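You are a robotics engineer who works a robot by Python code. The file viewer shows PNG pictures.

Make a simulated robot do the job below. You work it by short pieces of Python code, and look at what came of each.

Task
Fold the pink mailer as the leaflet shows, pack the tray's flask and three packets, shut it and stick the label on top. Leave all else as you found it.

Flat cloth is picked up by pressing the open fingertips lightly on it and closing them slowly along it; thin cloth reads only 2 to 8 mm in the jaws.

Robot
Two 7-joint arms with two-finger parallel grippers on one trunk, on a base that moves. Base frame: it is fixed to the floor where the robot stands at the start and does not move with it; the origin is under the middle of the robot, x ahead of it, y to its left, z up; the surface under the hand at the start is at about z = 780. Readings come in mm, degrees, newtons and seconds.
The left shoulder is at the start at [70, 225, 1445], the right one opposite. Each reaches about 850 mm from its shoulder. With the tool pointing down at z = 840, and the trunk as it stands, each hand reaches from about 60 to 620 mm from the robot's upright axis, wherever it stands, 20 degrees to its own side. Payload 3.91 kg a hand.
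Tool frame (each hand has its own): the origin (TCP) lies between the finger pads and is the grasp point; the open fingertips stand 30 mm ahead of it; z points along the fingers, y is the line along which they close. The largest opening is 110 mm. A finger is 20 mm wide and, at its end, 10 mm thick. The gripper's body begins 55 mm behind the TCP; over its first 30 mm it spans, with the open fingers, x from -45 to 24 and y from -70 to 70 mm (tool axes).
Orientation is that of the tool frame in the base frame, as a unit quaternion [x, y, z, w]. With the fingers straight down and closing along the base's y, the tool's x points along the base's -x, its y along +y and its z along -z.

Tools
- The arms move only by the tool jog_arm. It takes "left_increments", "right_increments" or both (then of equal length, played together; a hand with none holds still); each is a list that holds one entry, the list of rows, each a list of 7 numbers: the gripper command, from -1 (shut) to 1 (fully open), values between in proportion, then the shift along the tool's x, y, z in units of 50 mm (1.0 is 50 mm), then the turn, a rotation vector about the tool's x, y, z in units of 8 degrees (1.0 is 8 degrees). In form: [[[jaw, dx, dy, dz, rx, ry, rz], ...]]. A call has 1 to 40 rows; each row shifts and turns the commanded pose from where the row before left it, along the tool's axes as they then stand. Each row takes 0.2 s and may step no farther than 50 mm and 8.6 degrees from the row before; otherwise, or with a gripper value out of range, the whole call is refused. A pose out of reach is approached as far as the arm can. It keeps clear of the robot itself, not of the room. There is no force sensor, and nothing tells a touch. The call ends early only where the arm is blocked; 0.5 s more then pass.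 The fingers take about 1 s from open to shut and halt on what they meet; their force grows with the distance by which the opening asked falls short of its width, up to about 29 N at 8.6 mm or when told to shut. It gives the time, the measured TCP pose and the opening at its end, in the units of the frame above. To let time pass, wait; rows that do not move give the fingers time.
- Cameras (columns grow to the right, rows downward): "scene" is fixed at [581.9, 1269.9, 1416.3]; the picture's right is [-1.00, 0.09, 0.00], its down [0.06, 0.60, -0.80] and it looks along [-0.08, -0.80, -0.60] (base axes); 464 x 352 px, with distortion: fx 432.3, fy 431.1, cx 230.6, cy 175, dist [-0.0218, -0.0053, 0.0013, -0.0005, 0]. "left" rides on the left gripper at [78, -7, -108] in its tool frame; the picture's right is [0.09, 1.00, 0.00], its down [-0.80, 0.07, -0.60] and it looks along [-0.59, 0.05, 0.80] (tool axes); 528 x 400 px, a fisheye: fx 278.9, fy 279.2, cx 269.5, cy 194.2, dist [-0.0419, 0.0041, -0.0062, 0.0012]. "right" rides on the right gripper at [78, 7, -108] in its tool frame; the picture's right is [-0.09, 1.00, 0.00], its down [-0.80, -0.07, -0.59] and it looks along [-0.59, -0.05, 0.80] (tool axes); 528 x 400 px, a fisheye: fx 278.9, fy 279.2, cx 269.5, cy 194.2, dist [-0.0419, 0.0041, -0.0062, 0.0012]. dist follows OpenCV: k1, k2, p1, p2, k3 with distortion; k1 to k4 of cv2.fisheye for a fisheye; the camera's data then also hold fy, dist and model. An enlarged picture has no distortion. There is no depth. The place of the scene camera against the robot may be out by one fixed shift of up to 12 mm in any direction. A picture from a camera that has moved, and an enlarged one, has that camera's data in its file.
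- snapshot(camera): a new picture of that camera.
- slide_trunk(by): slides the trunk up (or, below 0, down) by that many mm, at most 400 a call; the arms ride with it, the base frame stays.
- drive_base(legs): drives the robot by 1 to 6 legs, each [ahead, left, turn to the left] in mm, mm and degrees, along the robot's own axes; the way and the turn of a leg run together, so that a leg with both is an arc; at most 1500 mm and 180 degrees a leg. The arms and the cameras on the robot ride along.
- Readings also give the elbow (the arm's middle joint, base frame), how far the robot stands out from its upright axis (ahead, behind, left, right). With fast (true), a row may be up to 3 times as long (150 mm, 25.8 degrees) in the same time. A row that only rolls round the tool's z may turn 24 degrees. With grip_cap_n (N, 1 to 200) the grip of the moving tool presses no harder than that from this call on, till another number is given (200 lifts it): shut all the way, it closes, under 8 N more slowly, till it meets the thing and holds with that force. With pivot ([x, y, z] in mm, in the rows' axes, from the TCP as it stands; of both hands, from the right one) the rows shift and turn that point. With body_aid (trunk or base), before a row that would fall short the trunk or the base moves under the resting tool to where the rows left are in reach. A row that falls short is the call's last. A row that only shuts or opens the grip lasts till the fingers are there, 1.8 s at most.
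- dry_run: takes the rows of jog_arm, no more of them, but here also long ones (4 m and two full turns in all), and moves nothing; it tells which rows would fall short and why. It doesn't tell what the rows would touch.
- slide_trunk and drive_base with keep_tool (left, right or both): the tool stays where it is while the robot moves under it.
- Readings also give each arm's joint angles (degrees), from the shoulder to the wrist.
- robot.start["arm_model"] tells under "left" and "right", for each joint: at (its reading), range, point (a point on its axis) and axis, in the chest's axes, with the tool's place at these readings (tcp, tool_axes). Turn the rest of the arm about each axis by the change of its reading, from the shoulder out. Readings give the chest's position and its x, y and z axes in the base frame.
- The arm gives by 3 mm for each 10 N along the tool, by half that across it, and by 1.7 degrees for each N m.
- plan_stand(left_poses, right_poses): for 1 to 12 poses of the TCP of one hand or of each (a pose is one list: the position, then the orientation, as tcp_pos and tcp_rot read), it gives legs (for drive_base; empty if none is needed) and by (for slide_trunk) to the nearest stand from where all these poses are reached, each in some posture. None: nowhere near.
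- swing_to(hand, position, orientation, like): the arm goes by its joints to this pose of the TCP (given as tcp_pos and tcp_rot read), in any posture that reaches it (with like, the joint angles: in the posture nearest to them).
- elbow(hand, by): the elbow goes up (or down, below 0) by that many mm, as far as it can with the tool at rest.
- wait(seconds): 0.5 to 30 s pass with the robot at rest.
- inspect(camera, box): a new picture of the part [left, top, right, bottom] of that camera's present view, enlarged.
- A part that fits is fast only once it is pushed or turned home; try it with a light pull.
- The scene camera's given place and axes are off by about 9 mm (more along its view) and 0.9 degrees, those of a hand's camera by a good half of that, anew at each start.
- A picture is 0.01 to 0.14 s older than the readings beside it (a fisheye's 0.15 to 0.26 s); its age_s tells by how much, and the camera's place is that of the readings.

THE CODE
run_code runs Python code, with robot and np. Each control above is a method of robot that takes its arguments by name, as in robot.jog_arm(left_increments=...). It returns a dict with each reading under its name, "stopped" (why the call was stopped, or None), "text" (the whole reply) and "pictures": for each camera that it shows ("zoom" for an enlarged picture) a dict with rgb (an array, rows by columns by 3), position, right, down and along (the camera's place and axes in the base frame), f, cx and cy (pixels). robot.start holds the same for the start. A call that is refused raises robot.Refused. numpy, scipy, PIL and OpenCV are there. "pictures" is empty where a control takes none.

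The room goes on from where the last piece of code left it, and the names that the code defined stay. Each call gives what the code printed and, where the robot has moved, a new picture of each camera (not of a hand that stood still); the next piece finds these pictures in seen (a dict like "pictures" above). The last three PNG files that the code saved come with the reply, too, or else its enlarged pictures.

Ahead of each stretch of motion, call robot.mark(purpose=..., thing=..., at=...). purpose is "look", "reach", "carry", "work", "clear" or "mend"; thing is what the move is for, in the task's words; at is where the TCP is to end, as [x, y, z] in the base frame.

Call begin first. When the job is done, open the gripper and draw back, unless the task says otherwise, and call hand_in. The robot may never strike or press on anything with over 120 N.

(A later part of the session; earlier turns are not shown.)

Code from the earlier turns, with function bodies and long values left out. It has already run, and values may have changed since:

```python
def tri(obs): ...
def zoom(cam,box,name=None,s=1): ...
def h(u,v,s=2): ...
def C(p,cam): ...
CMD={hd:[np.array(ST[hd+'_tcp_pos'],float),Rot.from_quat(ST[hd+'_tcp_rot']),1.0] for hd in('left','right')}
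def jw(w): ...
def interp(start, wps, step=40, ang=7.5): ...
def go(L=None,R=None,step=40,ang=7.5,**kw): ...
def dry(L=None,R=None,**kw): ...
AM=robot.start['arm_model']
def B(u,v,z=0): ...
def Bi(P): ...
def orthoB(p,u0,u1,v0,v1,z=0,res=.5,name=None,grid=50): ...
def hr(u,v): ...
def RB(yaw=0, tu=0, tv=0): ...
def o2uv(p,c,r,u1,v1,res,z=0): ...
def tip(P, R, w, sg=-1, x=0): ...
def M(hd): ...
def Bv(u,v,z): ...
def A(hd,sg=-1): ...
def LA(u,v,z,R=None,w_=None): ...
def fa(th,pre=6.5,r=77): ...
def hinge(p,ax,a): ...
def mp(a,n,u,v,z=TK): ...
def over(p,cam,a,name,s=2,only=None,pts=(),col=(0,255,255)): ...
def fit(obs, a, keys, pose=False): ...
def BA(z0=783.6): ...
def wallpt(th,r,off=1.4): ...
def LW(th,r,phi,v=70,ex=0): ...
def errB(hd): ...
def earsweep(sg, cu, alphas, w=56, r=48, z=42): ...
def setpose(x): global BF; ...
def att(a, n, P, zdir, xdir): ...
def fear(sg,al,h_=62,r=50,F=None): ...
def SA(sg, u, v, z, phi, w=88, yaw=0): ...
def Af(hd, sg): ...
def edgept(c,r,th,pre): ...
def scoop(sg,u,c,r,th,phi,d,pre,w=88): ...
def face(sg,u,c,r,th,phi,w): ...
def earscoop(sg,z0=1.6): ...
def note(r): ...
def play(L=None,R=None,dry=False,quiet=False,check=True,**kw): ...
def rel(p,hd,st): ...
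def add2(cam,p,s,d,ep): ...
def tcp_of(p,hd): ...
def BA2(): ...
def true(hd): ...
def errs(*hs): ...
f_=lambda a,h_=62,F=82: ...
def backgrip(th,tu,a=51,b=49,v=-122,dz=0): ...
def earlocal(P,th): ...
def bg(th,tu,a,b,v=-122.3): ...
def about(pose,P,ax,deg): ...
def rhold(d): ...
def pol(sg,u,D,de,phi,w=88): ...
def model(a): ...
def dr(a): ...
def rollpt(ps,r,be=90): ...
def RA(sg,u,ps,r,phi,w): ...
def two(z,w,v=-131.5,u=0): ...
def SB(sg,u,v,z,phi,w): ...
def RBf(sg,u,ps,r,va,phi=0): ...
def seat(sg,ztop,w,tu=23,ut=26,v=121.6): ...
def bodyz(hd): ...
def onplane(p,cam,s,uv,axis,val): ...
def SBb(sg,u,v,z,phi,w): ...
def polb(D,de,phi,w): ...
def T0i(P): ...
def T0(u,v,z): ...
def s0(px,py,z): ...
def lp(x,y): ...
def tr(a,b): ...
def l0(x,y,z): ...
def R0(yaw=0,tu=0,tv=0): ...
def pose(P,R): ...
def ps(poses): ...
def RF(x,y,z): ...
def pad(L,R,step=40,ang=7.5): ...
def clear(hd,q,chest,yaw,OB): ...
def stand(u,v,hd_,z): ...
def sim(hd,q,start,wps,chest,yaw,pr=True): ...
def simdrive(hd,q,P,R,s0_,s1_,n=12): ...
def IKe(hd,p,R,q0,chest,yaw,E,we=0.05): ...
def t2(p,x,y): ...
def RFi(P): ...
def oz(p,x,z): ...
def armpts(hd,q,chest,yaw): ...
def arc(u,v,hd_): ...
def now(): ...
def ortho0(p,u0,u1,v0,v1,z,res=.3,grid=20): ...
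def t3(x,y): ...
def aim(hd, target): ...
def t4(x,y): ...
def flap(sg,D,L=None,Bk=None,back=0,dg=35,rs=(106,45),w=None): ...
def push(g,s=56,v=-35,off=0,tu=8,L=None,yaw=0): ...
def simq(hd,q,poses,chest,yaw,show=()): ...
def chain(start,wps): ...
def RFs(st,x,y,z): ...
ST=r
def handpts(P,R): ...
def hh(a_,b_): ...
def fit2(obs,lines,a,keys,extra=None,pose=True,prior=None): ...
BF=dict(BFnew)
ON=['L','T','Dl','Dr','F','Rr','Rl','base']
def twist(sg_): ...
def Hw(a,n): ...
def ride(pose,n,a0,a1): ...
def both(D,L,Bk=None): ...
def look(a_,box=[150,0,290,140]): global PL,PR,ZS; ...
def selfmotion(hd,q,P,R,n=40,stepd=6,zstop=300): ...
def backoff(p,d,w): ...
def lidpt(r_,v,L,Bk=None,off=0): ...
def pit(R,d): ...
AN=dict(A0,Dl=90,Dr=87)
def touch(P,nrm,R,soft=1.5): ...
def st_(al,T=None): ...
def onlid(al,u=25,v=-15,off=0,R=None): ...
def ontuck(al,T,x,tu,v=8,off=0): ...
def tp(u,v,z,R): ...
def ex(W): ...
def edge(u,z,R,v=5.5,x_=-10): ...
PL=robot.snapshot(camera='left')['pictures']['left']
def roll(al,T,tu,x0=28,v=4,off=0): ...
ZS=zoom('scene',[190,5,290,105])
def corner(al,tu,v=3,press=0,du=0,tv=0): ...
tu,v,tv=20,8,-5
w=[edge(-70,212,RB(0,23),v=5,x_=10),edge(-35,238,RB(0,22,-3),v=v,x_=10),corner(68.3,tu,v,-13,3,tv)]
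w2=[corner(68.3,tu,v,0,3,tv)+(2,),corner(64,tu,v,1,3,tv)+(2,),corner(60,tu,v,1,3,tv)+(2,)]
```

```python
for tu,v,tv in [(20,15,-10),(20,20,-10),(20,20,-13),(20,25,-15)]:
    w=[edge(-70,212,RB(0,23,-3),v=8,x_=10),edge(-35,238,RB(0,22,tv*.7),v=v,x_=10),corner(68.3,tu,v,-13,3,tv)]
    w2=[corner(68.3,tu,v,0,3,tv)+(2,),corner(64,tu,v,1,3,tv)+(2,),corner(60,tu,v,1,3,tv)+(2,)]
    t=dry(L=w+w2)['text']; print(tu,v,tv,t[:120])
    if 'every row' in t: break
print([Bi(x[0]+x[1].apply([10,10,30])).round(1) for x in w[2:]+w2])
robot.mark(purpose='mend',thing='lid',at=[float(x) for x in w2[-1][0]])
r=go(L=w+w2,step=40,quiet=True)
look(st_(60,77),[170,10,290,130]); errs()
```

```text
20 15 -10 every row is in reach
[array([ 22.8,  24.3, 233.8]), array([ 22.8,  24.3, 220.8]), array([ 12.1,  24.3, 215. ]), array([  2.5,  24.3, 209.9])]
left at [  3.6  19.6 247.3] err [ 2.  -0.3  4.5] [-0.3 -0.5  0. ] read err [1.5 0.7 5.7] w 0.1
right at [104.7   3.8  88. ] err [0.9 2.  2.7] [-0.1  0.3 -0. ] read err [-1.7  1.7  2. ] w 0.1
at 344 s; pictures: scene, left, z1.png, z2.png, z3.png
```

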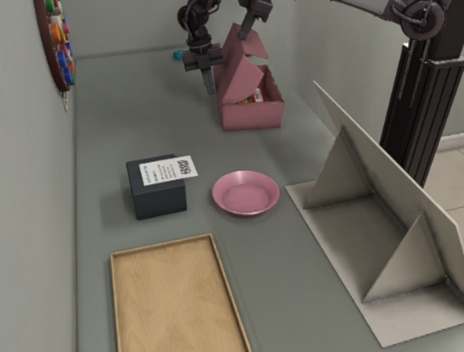

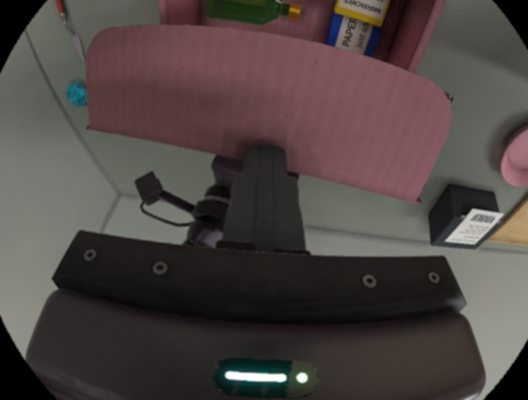

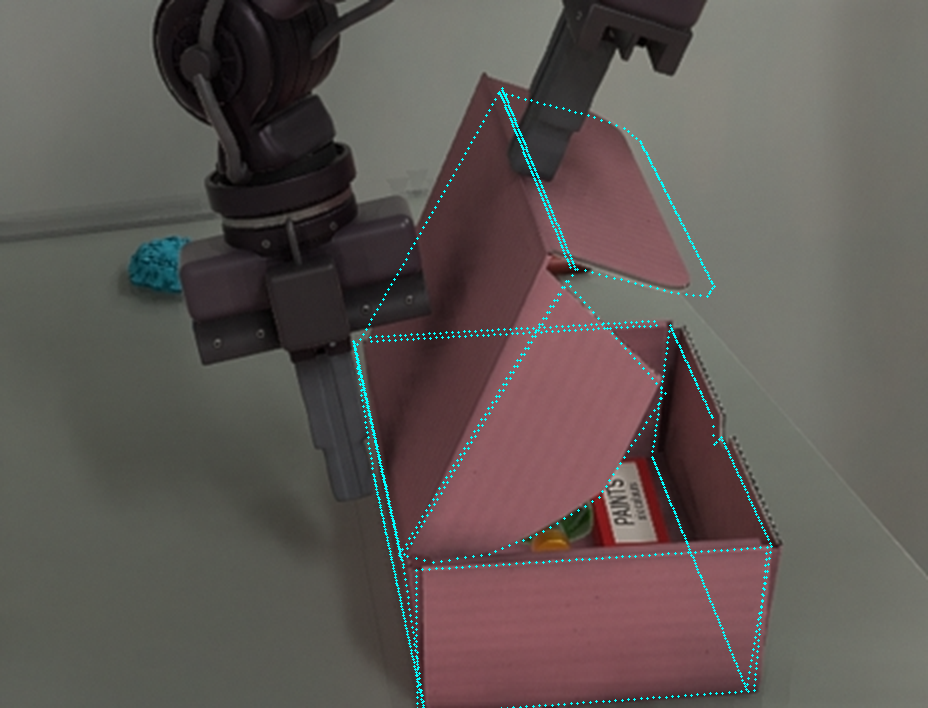

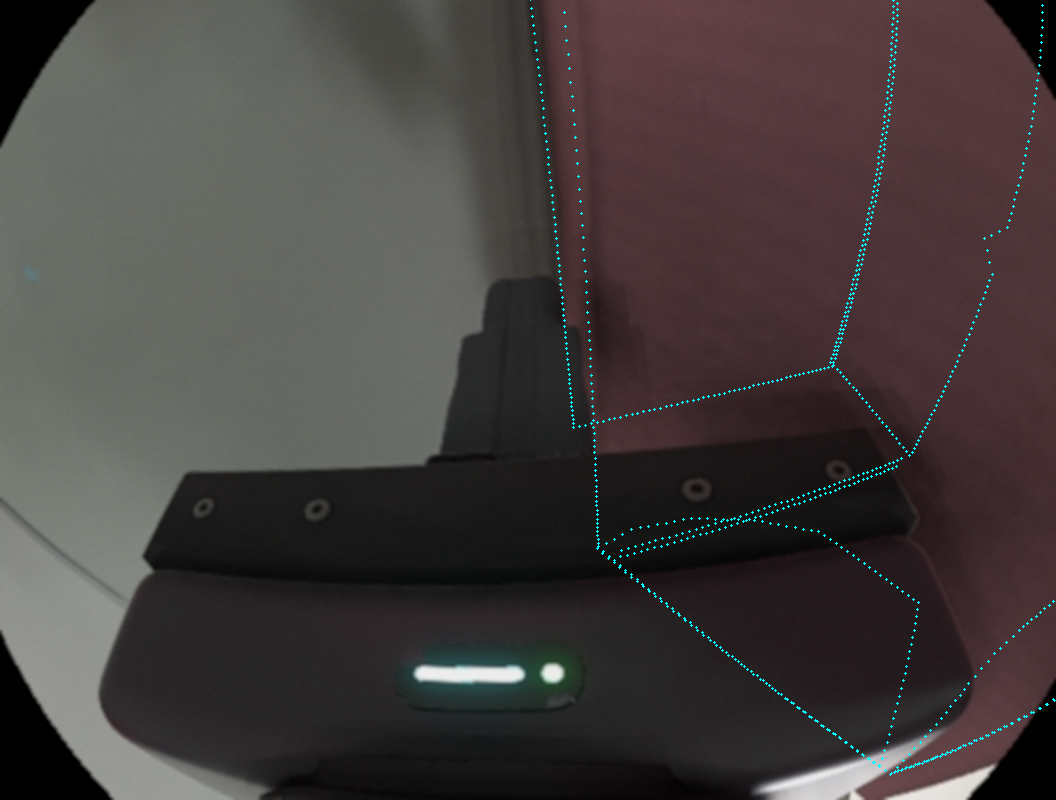

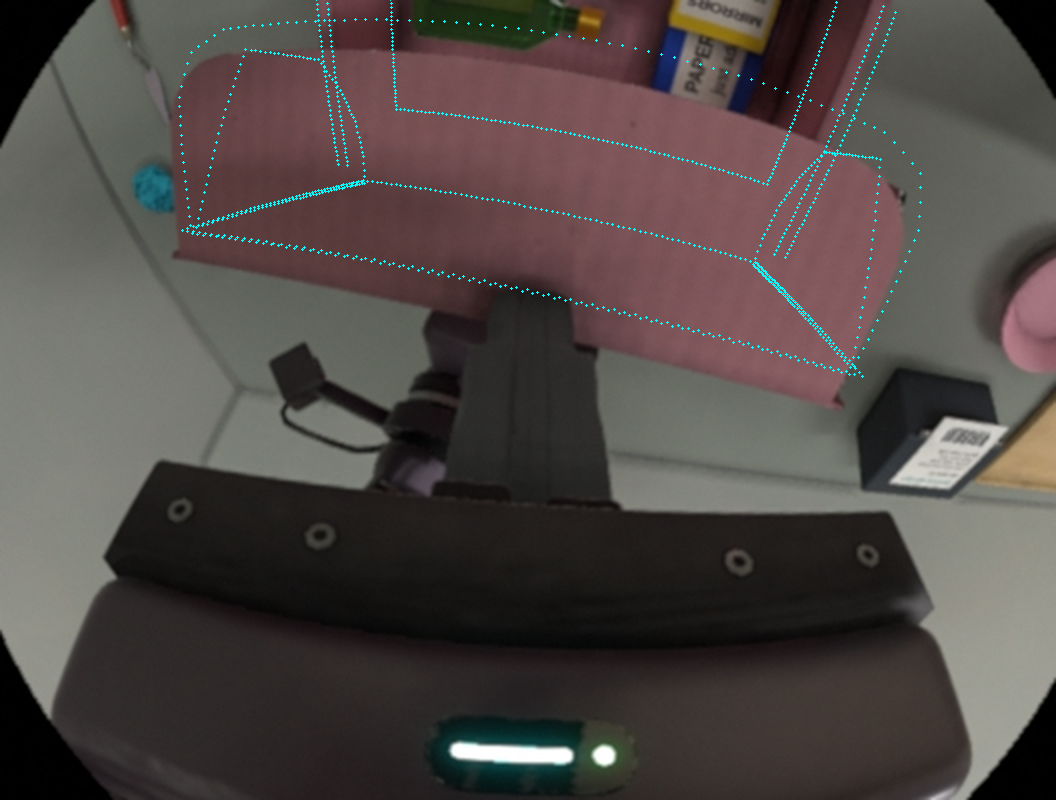

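```python
w2=[corner(55,20,14,1,3,-9)+(2,),corner(50,20,12,1,3,-7)+(2,),corner(45,21,10,1,3,-5)+(2,)]
robot.mark(purpose='work',thing='lid',at=[float(x) for x in w2[-1][0]])
r=go(L=w2,quiet=True)
look(st_(48,85),[170,10,290,130]); errs()
```

```text
left at [-29.1  12.4 219.6] err [ 1.9 -0.1  2.5] [-0.1  0.1 -0.3] read err [0.8 0.5 2.2] w 0.1
right at [104.4   3.9  88.2] err [0.7 2.  2.9] [-0.1  0.3 -0. ] read err [-1.9  1.7  2.2] w 0.1
at 346 s; pictures: scene, left, z1.png, z2.png, z3.png
```

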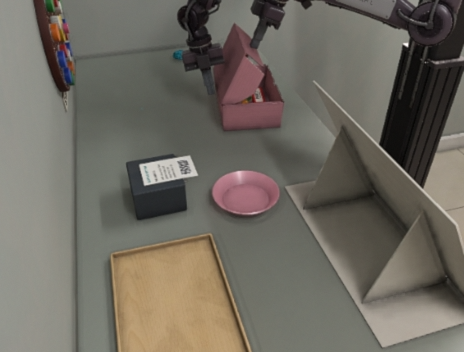

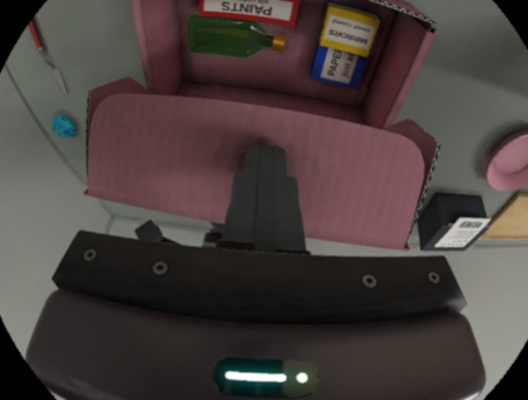

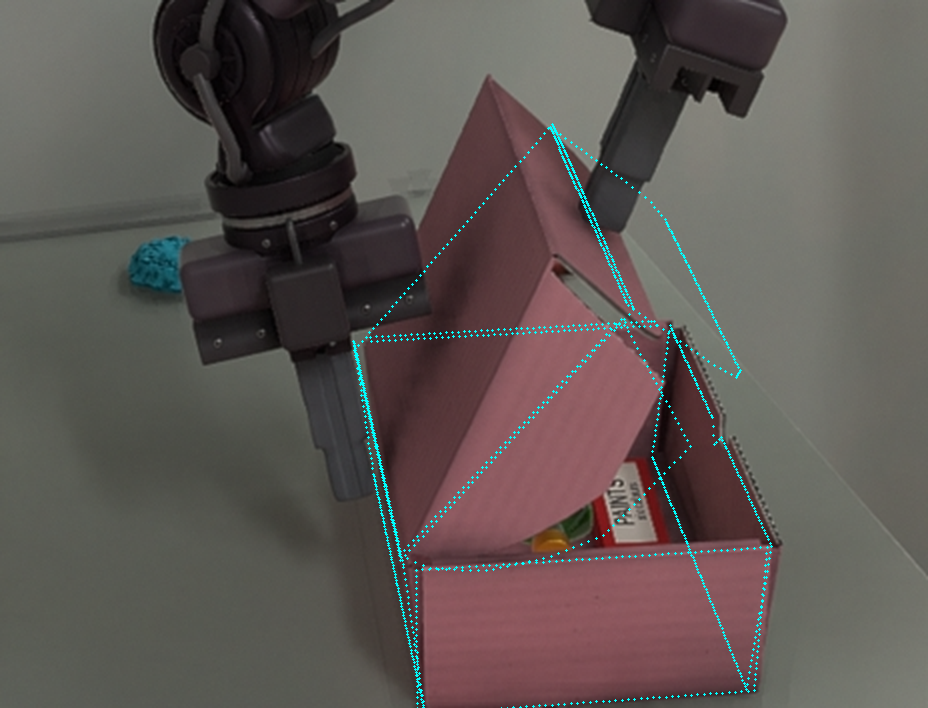

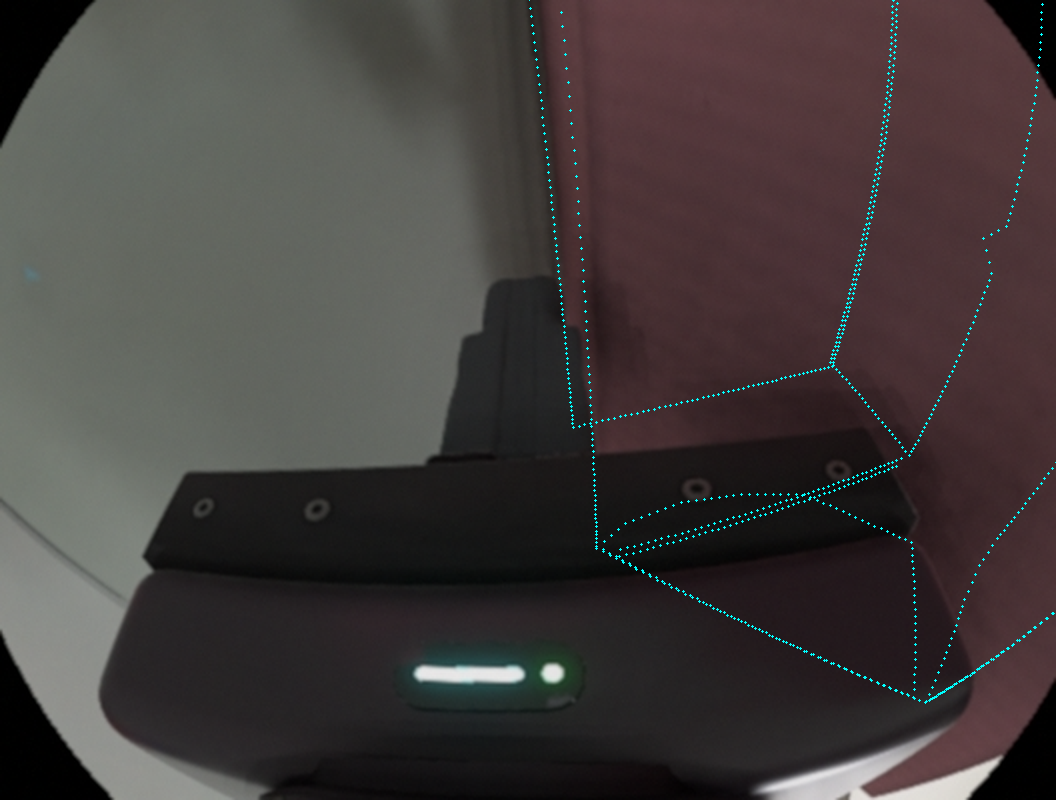

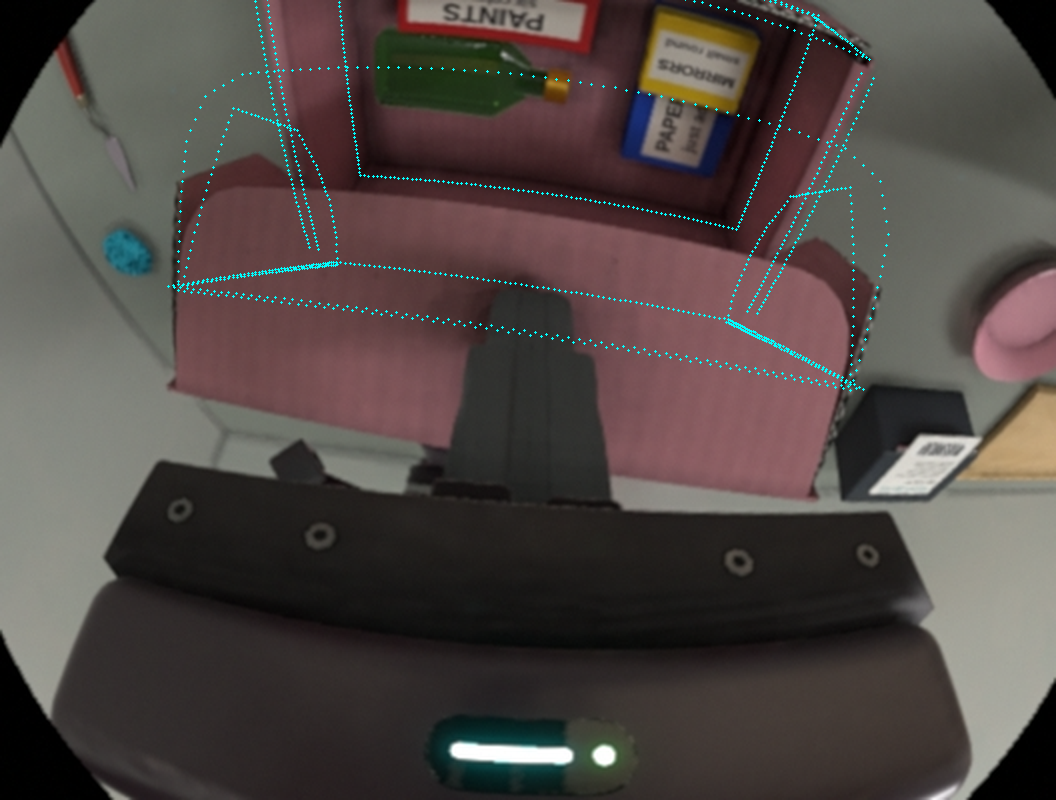

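```python
for nm,a1,a2 in [('left end',(554,256),(817,498)),('right end',(490,74),(169,387))]:
    X,e=tri([(C(ZS,'scene'),*h(*a1,2)),(C(PL,'left'),*h(*a2,2))]); print(nm,Bi(X).round(1),np.round(e,1))
def apex(al,T):
    M=model(st_(al,T)); HL=M['L'][0]; HT=M['T'][0]
    p=(HL@[312,0,0,1])[:3]; l=-HL[:3,0]; q=(HT@[312,0,0,1])[:3]; t=HT[:3,0]
    s=np.linalg.lstsq(np.c_[l,-t],q-p,rcond=None)[0]
    return p+s[0]*l,l,t
for al in (61,62,63,64): print(al,apex(al,103)[0].round(1))
def vb(al,T,tu,w=42,v=3,yaw=-90,d=None,off=(0,0),pr=False):
    A,l,t=apex(al,T); y=np.array([np.cos(np.radians(tu)),0,np.sin(np.radians(tu))])
    dx=np.linalg.lstsq(np.c_[l,-t],w*y,rcond=None)[0]
    if d is None: d=dx[0]
    P2=A+d*l; c=P2-w/2*y+[off[0],v,off[1]]; R=RB(yaw,tu)
    if pr: print(al,T,tu,'d,x',dx.round(1),'P2',P2.round(1),'P1',(P2-w*y).round(1))
    return (B(*c)-R.apply([0,0,30]),R,jw(w))
for yaw in (-90,90):
    print('yaw',yaw)
    w=[vb(62.5,100,18,yaw=yaw,off=(-10,55)),vb(62.5,100,18,yaw=yaw,off=(10,25))]+[vb(*s,yaw=yaw,pr=yaw<0) for s in [(62.5,100,18),(47,100,21),(31,102,24),(25.6,103,25),(20,100,23)]]+[vb(al,90,tu,yaw=yaw,d=33) for al,tu in [(15,13),(8,3),(-1.5,-4)]]
    sim('left',ST['left_joint angles'],CMD['left'],w,*now())
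    print(hh(w,[CMD['right']])); print(dry(L=w)['text'][:250])
print(AM['left']['range'])
```

```text
left end [ 17.2 111.5 216.8] [1. 1.]
right end [  13.9 -117.9  216.3] [1.8 1.8]
61 [ 13.    0.  216.8]
62 [ 15.4   0.  218.1]
63 [ 17.8   0.  219.3]
64 [ 20.3   0.  220.5]
yaw -90
62.5 100 18 d,x [14.2 42.1] P2 [ 23.2   0.  206. ] P1 [-16.7   0.  193. ]
47 100 21 d,x [22.6 39.5] P2 [ -2.5   0.  178.1] P1 [-41.7   0.  163. ]
31 102 24 d,x [31.4 35.2] P2 [-18.7   0.  144.9] P1 [-57.1   0.  127.8]
25.6 103 25 d,x [34.2 33.3] P2 [-22.    0.  133.5] P1 [-60.1   0.  115.7]
20 100 23 d,x [35.8 29.1] P2 [-25.1   0.  121.9] P1 [-63.8   0.  105.5]
[-129.   -1.  283.] q [  13.  -11.  -32.   98.  -47. -103.  -21.] err 0.0 elb [-422.  219.  340.] board 249/1 lid 149/4
[-109.   -4.  253.] q [ 18.  -8. -34.  91. -46. -96. -19.] err 0.0 elb [-401.  236.  343.] board 250/0 lid 126/4
[-119.   -3.  228.] q [ 17.  -4. -38.  91. -45. -92. -16.] err 0.0 elb [-403.  254.  340.] board 242/0 lid 132/4
[-146.    1.  198.] q [ 18.   5. -49.  94. -40. -85. -10.] err 0.0 elb [-403.  298.  338.] board 227/0 lid 161/4
[-163.    4.  163.] q [ 22.  12. -62.  94. -31. -78.  -4.] err 0.0 elb [-386.  334.  349.] board 208/1 lid 179/4
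[-166.    4.  151.] q [ 24.  14. -67.  94. -28. -76.  -3.] err 0.0 elb [-378.  342.  355.] board 202/1 lid 183/4
[-169.    4.  141.] q [ 23.  13. -65.  92. -29. -75.  -4.] err 0.0 elb [-384.  337.  351.] board 205/1 lid 182/4
[-170.    5.  137.] q [ 15.   4. -48.  86. -40. -81. -11.] err 0.0 elb [-416.  291.  334.] board 218/1 lid 167/4
[-169.    4.  126.] q [ 13.  -6. -36.  77. -46. -88. -18.] err 0.0 elb [-424.  244.  334.] board 241/1 lid 149/4
[-167.    4.  109.] q [ 15. -11. -30.  68. -46. -90. -22.] err 0.0 elb [-413.  221.  342.] board 253/1 lid 135/4
[63, 28, 31, 50, 61, 66, 72, 68, 51, 39]
left hand would fall short: row 14, 24 (row 14: the arm would meet the other arm; short by 35.0 mm and 0.0 degrees; another posture of the arm reaches the last pose; with body_aid the robot looks for a place from which the rows are in reach)
yaw 90
[-129.   -1.  283.] q [  23.    1.  -57.  100.   33. -101.  106.] err 0.0 elb [-381.  274.  348.] board 220/0 lid 151/4
[-109.   -4.  253.] q [ 20.  -2. -54.  93.  32. -95. 103.] err 0.0 elb [-391.  259.  344.] board 232/0 lid 124/4
[-119.   -3.  228.] q [ 18.  -1. -54.  92.  32. -91. 103.] err 0.0 elb [-405.  263.  338.] board 239/0 lid 129/4
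[-146.    1.  198.] q [ 14.   3. -59.  95.  35. -85. 106.] err 0.0 elb [-425.  285.  331.] board 243/1 lid 158/4
[-163.    4.  163.] q [ 10.   5. -62.  94.  36. -77. 108.] err 0.0 elb [-444.  297.  326.] board 247/1 lid 177/4
[-166.    4.  151.] q [  9.   6. -63.  93.  36. -74. 109.] err 0.0 elb [-449.  299.  325.] board 249/1 lid 181/4
[-169.    4.  141.] q [  8.   5. -61.  91.  34. -74. 108.] err 0.0 elb [-455.  293.  324.] board 252/1 lid 179/4
[-170.    5.  137.] q [  7.  -1. -53.  88.  30. -82. 104.] err 0.0 elb [-457.  266.  324.] board 256/1 lid 165/4
[-169.    4.  126.] q [  8.  -7. -46.  80.  26. -89. 101.] err 0.0 elb [-449.  235.  329.] board 261/1 lid 147/4
[-167.    4.  109.] q [ 10. -12. -41.  72.  24. -91.  99.] err 0.0 elb [-438.  213.  337.] board 264/1 lid 132/4
[63, 28, 31, 50, 61, 66, 72, 69, 52, 38]
left hand would fall short: row 11, 12, 13 (row 11: the arm would meet the other arm; short by 3.0 mm and 3.0 degrees; the last pose is in reach with the trunk moved by -100.0 mm; with body_aid the robot looks for a place from which the rows are in r
[[-66.0, 170.0], [-23.0, 147.0], [-147.0, 147.0], [2.0, 144.0], [-84.0, 84.0], [-115.0, 115.0], [-172.0, 172.0]]
at 346 s; pictures: scene
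```

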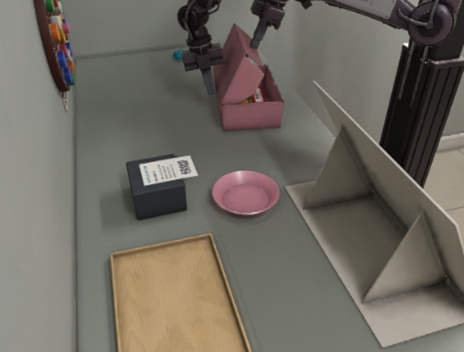

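```python
def vb(al,T,tu,w=42,v=3,yaw=-90,d=None,off=(0,0),tv=0,pr=False):
    A,l,t=apex(al,T); A=A+[-1.5,0,-3.5]   # hand sits ~2 mm high and ~1.5 mm far; corner 1.5 lower than the model
    y=np.array([np.cos(np.radians(tu)),0,np.sin(np.radians(tu))])
    dx=np.linalg.lstsq(np.c_[l,-t],w*y,rcond=None)[0]
    if d is None: d=dx[0]
    P2=A+d*l; c=P2-w/2*y+[off[0],v,off[1]+9*abs(np.sin(np.radians(tv)))]; R=RB(yaw,tu,tv)
    if pr: print(al,T,tu,'d,x',dx.round(1),'P2',P2.round(1),'P1',(P2-w*y).round(1))
    return (B(*c)-R.apply([0,0,30]),R,jw(w))
print(Bi(CMD['left'][0]+CMD['left'][1].apply([0,0,30])))
for tu,v,tv in [(18,10,-10),(18,15,-15),(22,10,-10),(22,15,-15),(22,20,-20),(26,10,-10),(26,5,0)]:
    w=[vb(62.5,100,tu,off=(-28,38),v=v,tv=tv,yaw=-45),vb(62.5,100,tu,off=(6,36),v=v,tv=tv),vb(62.5,100,tu,off=(8,14),v=v,tv=tv),vb(62.5,100,tu,v=v,tv=tv),vb(55,100,tu,v=v,tv=tv)]
    print(tu,v,tv,hh(w,[CMD['right']]),dry(L=w)['text'][:130])
```

```text
[-20.3  10.  189.2]
18 10 -10 [71, 40, 28, 36, 41] every row is in reach
18 15 -15 [71, 38, 28, 37, 43] every row is in reach
22 10 -10 [73, 42, 31, 37, 44] every row is in reach
22 15 -15 [73, 40, 29, 37, 46] every row is in reach
22 20 -20 [73, 39, 27, 36, 44] every row is in reach
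26 10 -10 [75, 45, 33, 38, 47] every row is in reach
26 5 0 [76, 44, 30, 36, 45] every row is in reach
at 346 s; pictures: scene
```

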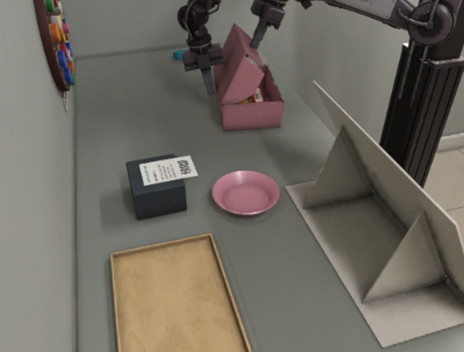

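```python
tu,v,tv=20,8,-10
def tpw(u,v,z,R,w): return (B(u,v,z)-R.apply([0,0,30]),R,jw(w))
w=[tpw(-24,10,210,RB(-15,21,-6),0),tpw(-20,9,240,RB(-45,20,-8),42),vb(62.5,100,tu,off=(6,36),v=v,tv=tv),vb(62.5,100,tu,off=(7,14),v=v,tv=tv)]
w2=[vb(62.5,100,tu,v=v,tv=tv)+(2,),vb(57,100,tu,v=v,tv=tv)+(2,),vb(52,100,tu+.5,v=v-1,tv=-8)+(2,)]
print(dry(L=w+w2)['text'][:200])
robot.mark(purpose='mend',thing='lid',at=[float(x) for x in w2[-1][0]])
r=go(L=w+w2,quiet=True)
look(st_(52,100),[170,10,290,130]); errs()
```

```text
every row is in reach
left at [-23.5  12.3 211.4] err [3.6 1.4 5.4] [-0.5 -0.4 -0.4] read err [2.4 0.7 5.7] w 42.8
right at [104.6   3.7  87.9] err [0.8 1.8 2.7] [-0.1  0.3 -0. ] read err [-1.8  1.6  1.9] w 0.1
at 350 s; pictures: scene, left, z1.png, z2.png, z3.png
```

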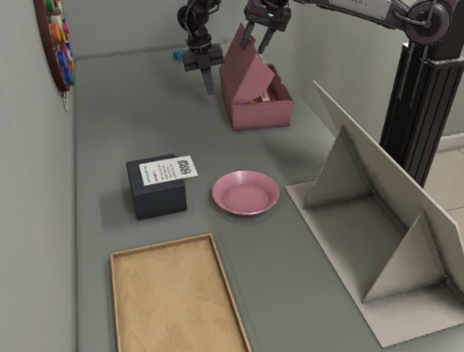

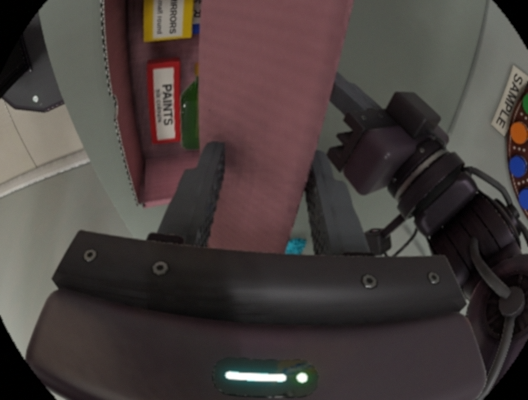

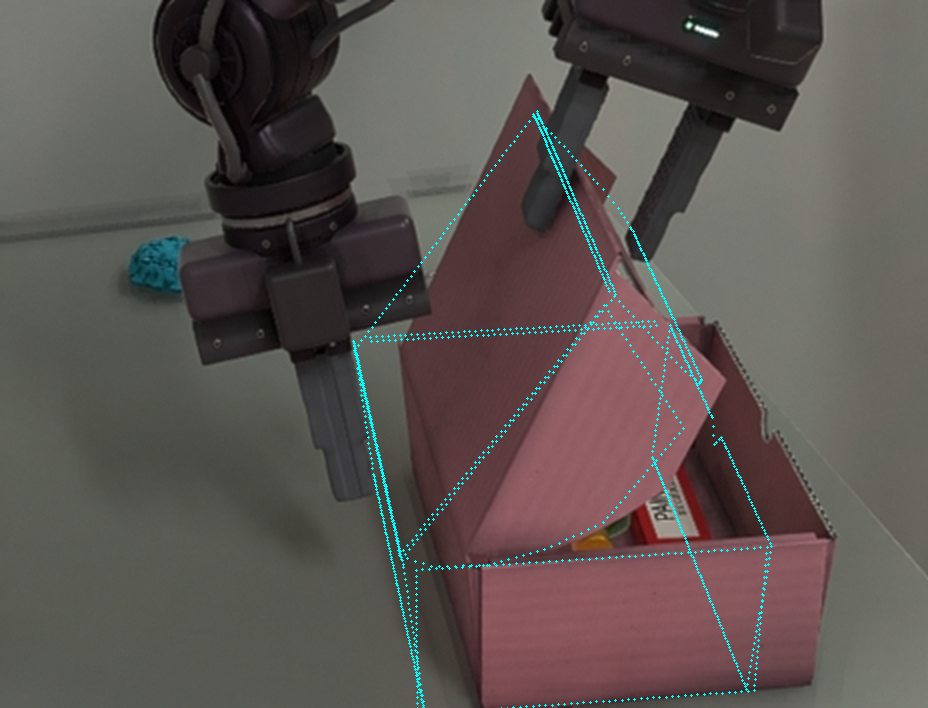

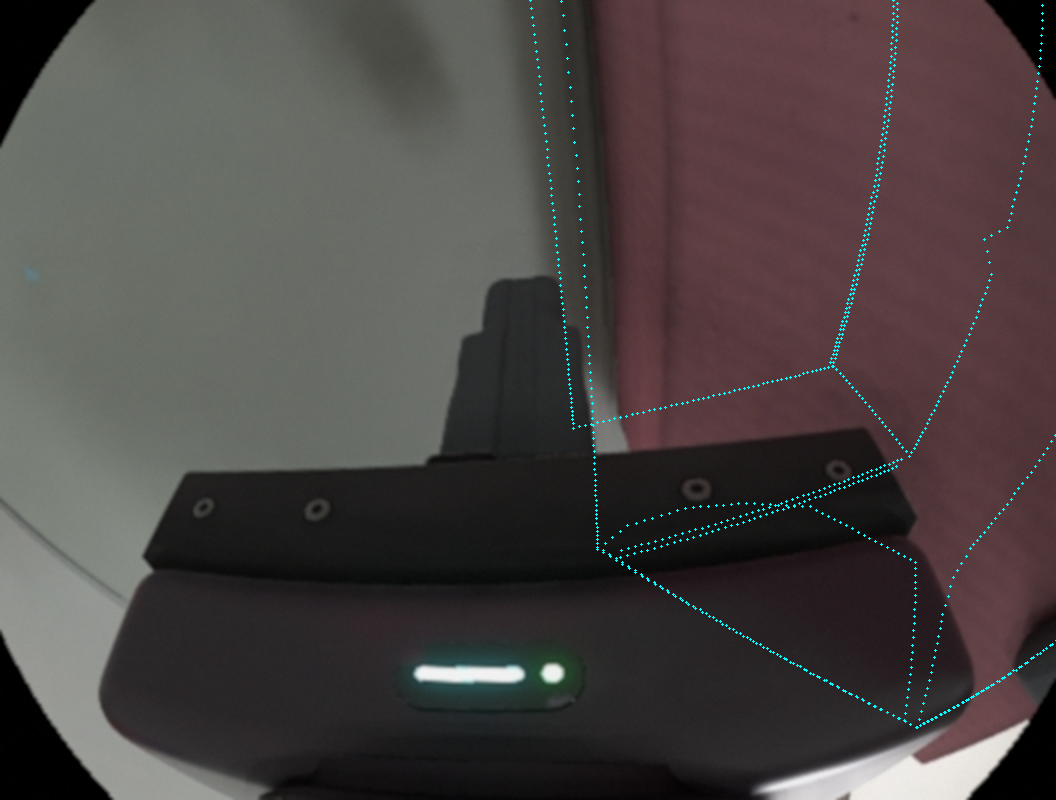

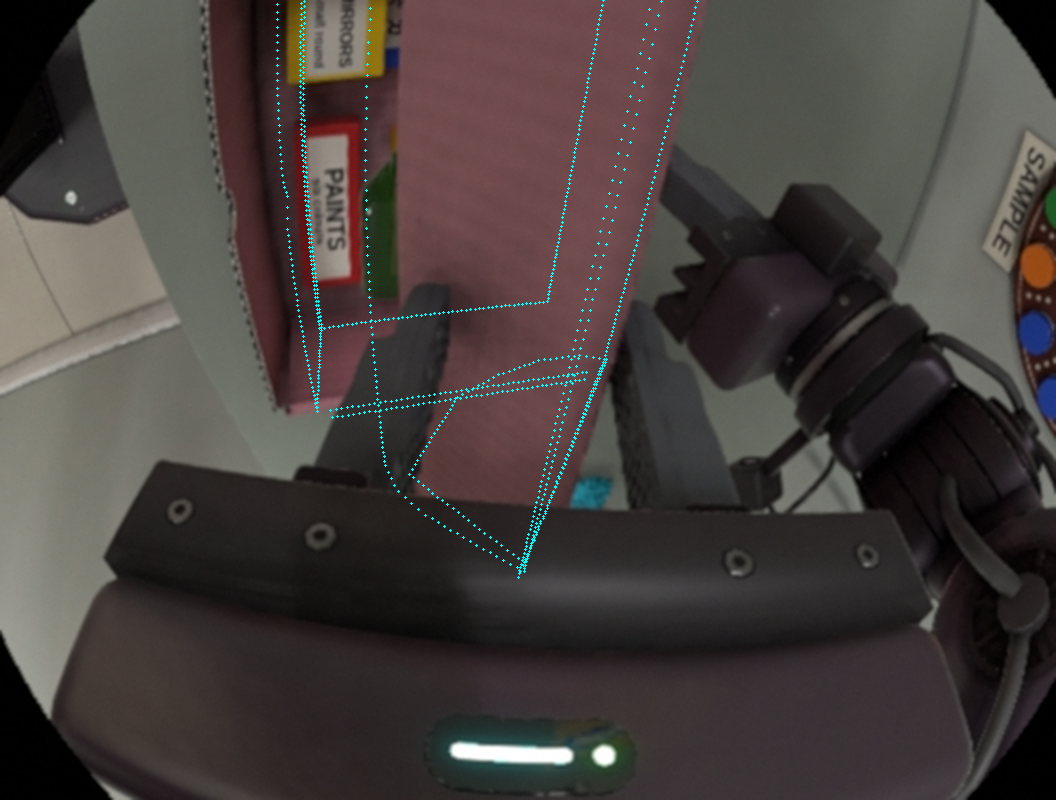

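```python
ZS2=zoom('scene',[225,80,265,120],'a.png',2)
ZS3=zoom('scene',[205,15,295,135],'b.png',2)
Z=zoom('left',[110,120,230,240],'c.png',2)
```

```text
at 350 s; pictures: a.png, b.png, c.png
```

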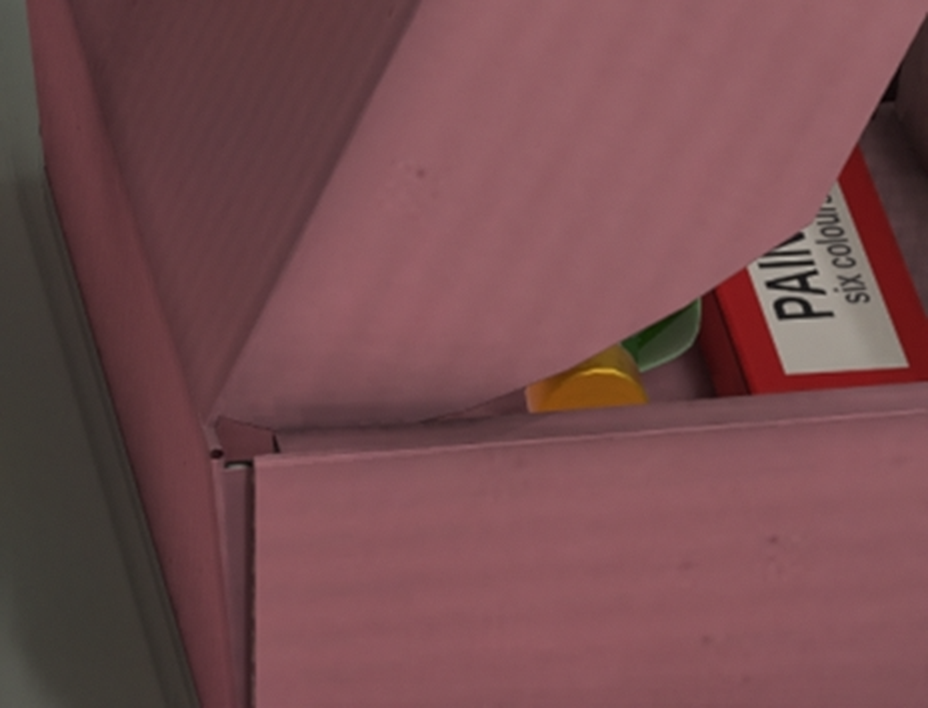

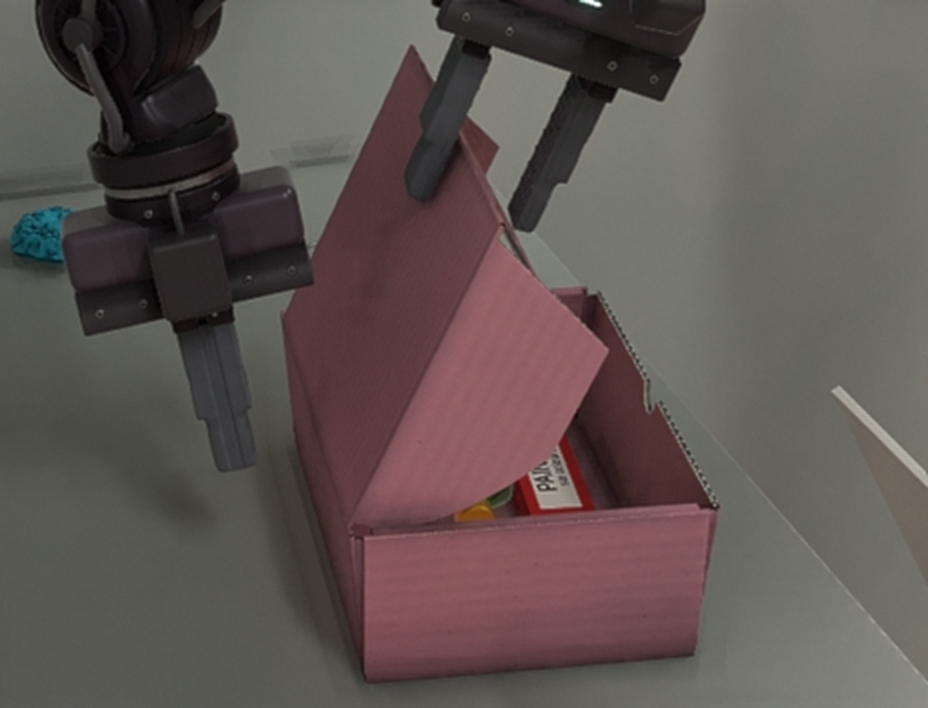

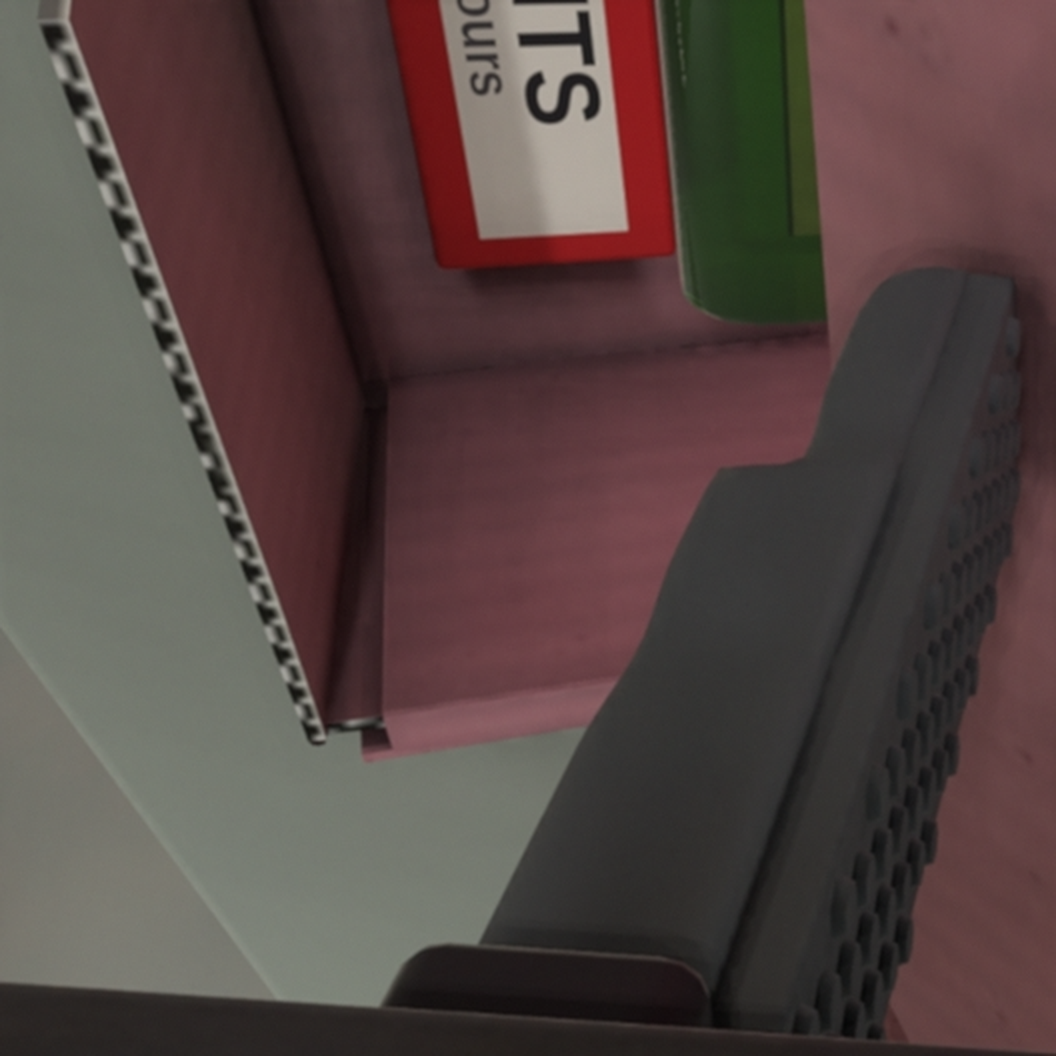

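```python
import linecache
ks=sorted([k for k in linecache.cache if str(k).startswith('code')],key=lambda k:int(k[4:]))
a_=dict(st_(62,120),Dl=84,Dr=84)
obs=[(ZS3,'scene',2,(368,681),'Sl',81,125.5),(ZS3,'scene',2,(695,654),'Sl',-81,125.5),(ZS3,'scene',2,(364,536),'Sl',81,204),(ZS3,'scene',2,(708,510),'Sl',-81,204),
     (ZS3,'scene',2,(716,508),'F',-156,123),(ZS3,'scene',2,(594,295),'F',-156,-123),(ZS3,'scene',2,(412,47),'L',312,-114),(ZS3,'scene',2,(502,226),'L',312,114),
     (ZS3,'scene',2,(607,349),'Dl',281,182),(ZS3,'scene',2,(498,147),'Dr',281,-182),(PL,'left',2,(283,411),'F',-156,-123),(PL,'left',2,(291,414),'Sr',-81,-204)]
lines=[(PL,'left',2,[(209,5),(222,130),(248,290)],'F',(-156,123),(-156,-123)),(PL,'left',2,[(400,30),(398,250)],'T',(383,-90,0),(383,90,0)),(PL,'left',2,[(700,20),(660,190),(590,430)],'L',(312,-100,0),(312,100,0))]
x=fit2(obs,lines,a_,['F','B','L','T','Dl','Dr'],prior={'B':1})
BFold=dict(BF); setpose(x); AN.update(F=x[0],B=x[1]); a_=dict(a_,**dict(zip(['F','B','L','T','Dl','Dr'],x[:6]))); print('alpha',180-x[1]-x[2])
over(ZS3,'scene',a_,'a.png',2,only=['F','B','Sl','T','L','Dl','Dr']); over(PL,'left',a_,'b.png',2,only=ON)
errs()
```

```text
{'F': 86.5, 'B': 84.4, 'L': 32.4, 'T': 123.3, 'Dl': 87.6, 'Dr': 78.9, 'du': -25.6, 'dv': 1.4, 'dth': 1.5} res [-6.  3.  0.  2. -1.  4.  3.  3. -5.  3. -4. -2.  4.  2.  8.  3. -0.  0.
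 -2.  1. -1.  6. -5. 11. -0. -4. -2.  0. -0.  0. -1. -6.  1.]
{'O': array([409.8, 137. , 780.5]), 'TH': np.float64(3.497337649614785)}
alpha 63.18691322781964
left at [  2.4  10.9 211.4] err [3.6 1.3 5.4] [-0.5 -0.3 -0.4] read err [2.4 0.6 5.7] w 42.8
right at [130.2  -1.2  87.9] err [0.9 1.8 2.7] [-0.1  0.3 -0. ] read err [-1.8  1.7  1.9] w 0.1
at 350 s; pictures: a.png, b.png
```

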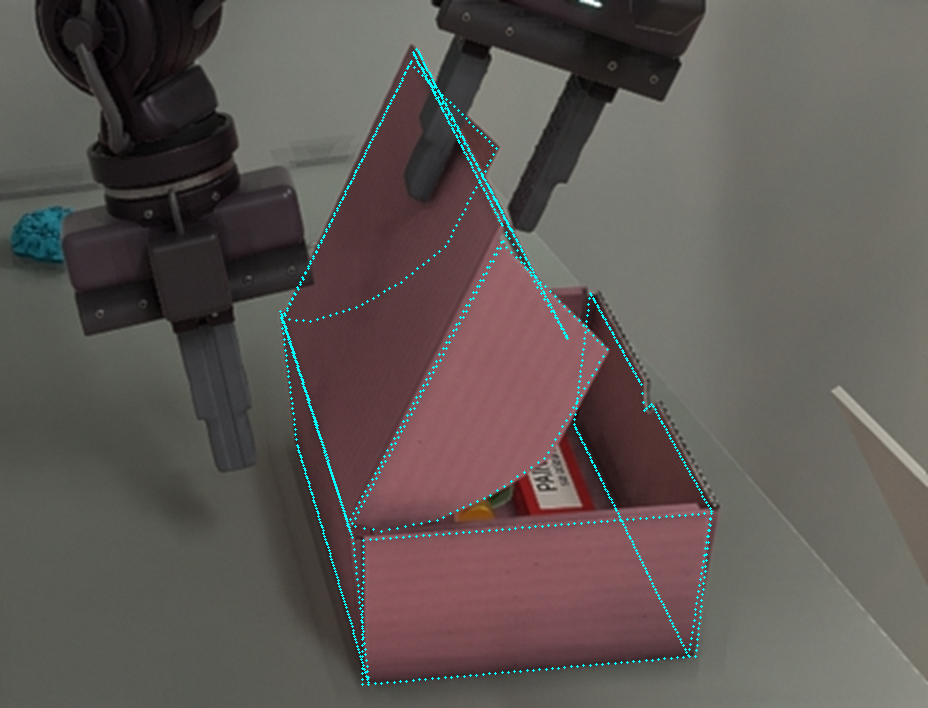

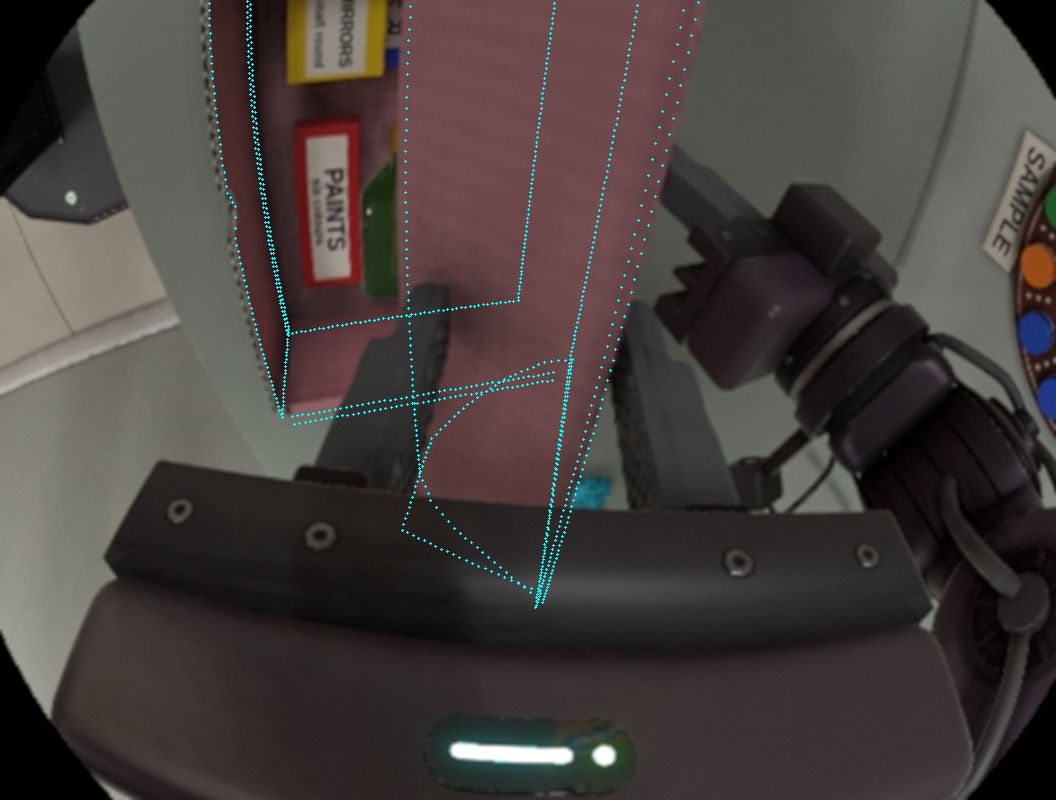

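```python
AF=dict(a_)
def onflap(D,al=63.2,rs=(88,48),off=0,R=None):
    Hm=model(dict(AF,Dr=D,L=180-AF['B']-al))['Dr'][0]
    return touch((Hm@[157.5+rs[0],-114-rs[1],-off,1])[:3],-Hm[:3,2],R or Rf)
for Rf in (RB(80,0,30),RB(70,8,30),RB(88,0,22)):
    Rw=[tp(125,-60,95,RB(88,-8,12)),tp(85,-150,130,RB(84,-3,22)),tp(30,-165,140,Rf),onflap(79,off=16),onflap(91)]
    print(Bi(Rw[-1][0]+Rf.apply([0,0,30])).round(1))
    sim('right',ST['right_joint angles'],CMD['right'],Rw,*now()); print(dry(R=Rw)['text'][:200],hh([CMD['left']],interp(CMD['right'],Rw)))
```

```text
[   9.5 -124.6  130.9]
[-18. -83. 124.] q [  79.   16. -128.   52.  -45.   28.   55.] err 0.0 elb [-215. -227.  553.] board 412/4 lid -27/4
[ -72. -172.  157.] q [  84.   45. -125.   80.  -37.   20.   52.] err 0.0 elb [-279. -364.  588.] board 471/4 lid 3/4
[-130. -184.  166.] q [  83.   61. -125.   94.  -30.   17.   52.] err 0.0 elb [-340. -416.  591.] board 541/4 lid 75/4
[-143. -168.  158.] q [  81.   60. -125.   96.  -28.   14.   53.] err 0.0 elb [-338. -415.  586.] board 535/4 lid 119/4
[-146. -141.  157.] q [  80.   58. -124.   98.  -27.   11.   56.] err 0.0 elb [-329. -407.  582.] board 509/4 lid 122/4
every row is in reach [41, 54, 67, 93, 122, 125, 134, 122, 97]
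[   9.9 -126.1  130.7]
[-18. -83. 124.] q [  79.   16. -128.   52.  -45.   28.   55.] err 0.0 elb [-215. -227.  553.] board 412/4 lid -27/4
[ -72. -172.  157.] q [  84.   45. -125.   80.  -37.   20.   52.] err 0.0 elb [-279. -364.  588.] board 471/4 lid 3/4
[-134. -183.  165.] q [  80.   66. -123.  100.  -23.    7.   61.] err 0.0 elb [-364. -430.  587.] board 535/4 lid 70/4
[-149. -168.  158.] q [  78.   65. -124.  103.  -22.    4.   61.] err 0.0 elb [-363. -429.  583.] board 529/4 lid 138/4
[-150. -142.  156.] q [  77.   62. -123.  104.  -21.    1.   64.] err 0.0 elb [-350. -421.  578.] board 503/4 lid 138/4
every row is in reach [41, 54, 67, 93, 122, 120, 120, 123, 113, 88]
[   4.9 -124.   132.7]
[-18. -83. 124.] q [  79.   16. -128.   52.  -45.   28.   55.] err 0.0 elb [-215. -227.  553.] board 412/4 lid -27/4
[ -72. -172.  157.] q [  84.   45. -125.   80.  -37.   20.   52.] err 0.0 elb [-279. -364.  588.] board 471/4 lid 3/4
[-130. -180.  168.] q [  87.   57. -128.   97.  -35.   10.   48.] err 0.0 elb [-322. -405.  601.] board 535/4 lid 75/4
[-142. -164.  162.] q [  86.   56. -127.   99.  -34.    7.   50.] err 0.0 elb [-320. -403.  597.] board 524/4 lid 118/4
[-150. -137.  160.] q [  85.   54. -127.  101.  -33.    4.   53.] err 0.0 elb [-311. -396.  593.] board 497/4 lid 126/4
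every row is in reach [41, 54, 67, 93, 122, 122, 129, 115, 87]
at 350 s; pictures: scene
```

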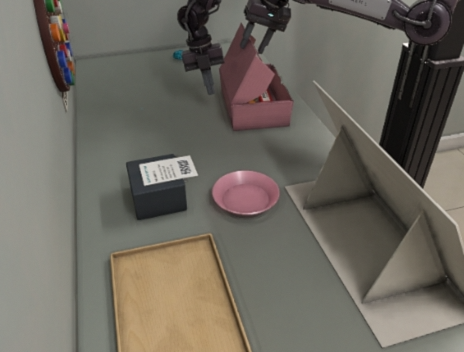

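```python
Rf=RB(88,0,25)
Rw=[tp(122,-62,95,RB(88,-8,13)),tp(88,-140,125,RB(88,-4,21)),tp(40,-155,134,Rf),onflap(79,off=14)]
robot.mark(purpose='mend',thing="lid's right dust flap",at=[float(x) for x in onflap(91)[0]])
r=go(R=Rw,quiet=True); errs(); print(T0i(ST['right_elbow']).round())
look(AF,[205,15,295,135])
```

```text
left at [  1.3   9.9 208.7] err [2.5 0.4 2.6] [ 0.  -0.2 -0.1] read err [0.8 0.2 3.3] w 42.6
right at [  13.6 -157.1  163.1] err [-2.3  3.5  2.1] [-0.1  0.2  0.3] read err [-2.6  3.3  1.9] w 0.1
[-334. -410.  580.]
at 353 s; pictures: scene, right, z1.png, z2.png, z3.png
```

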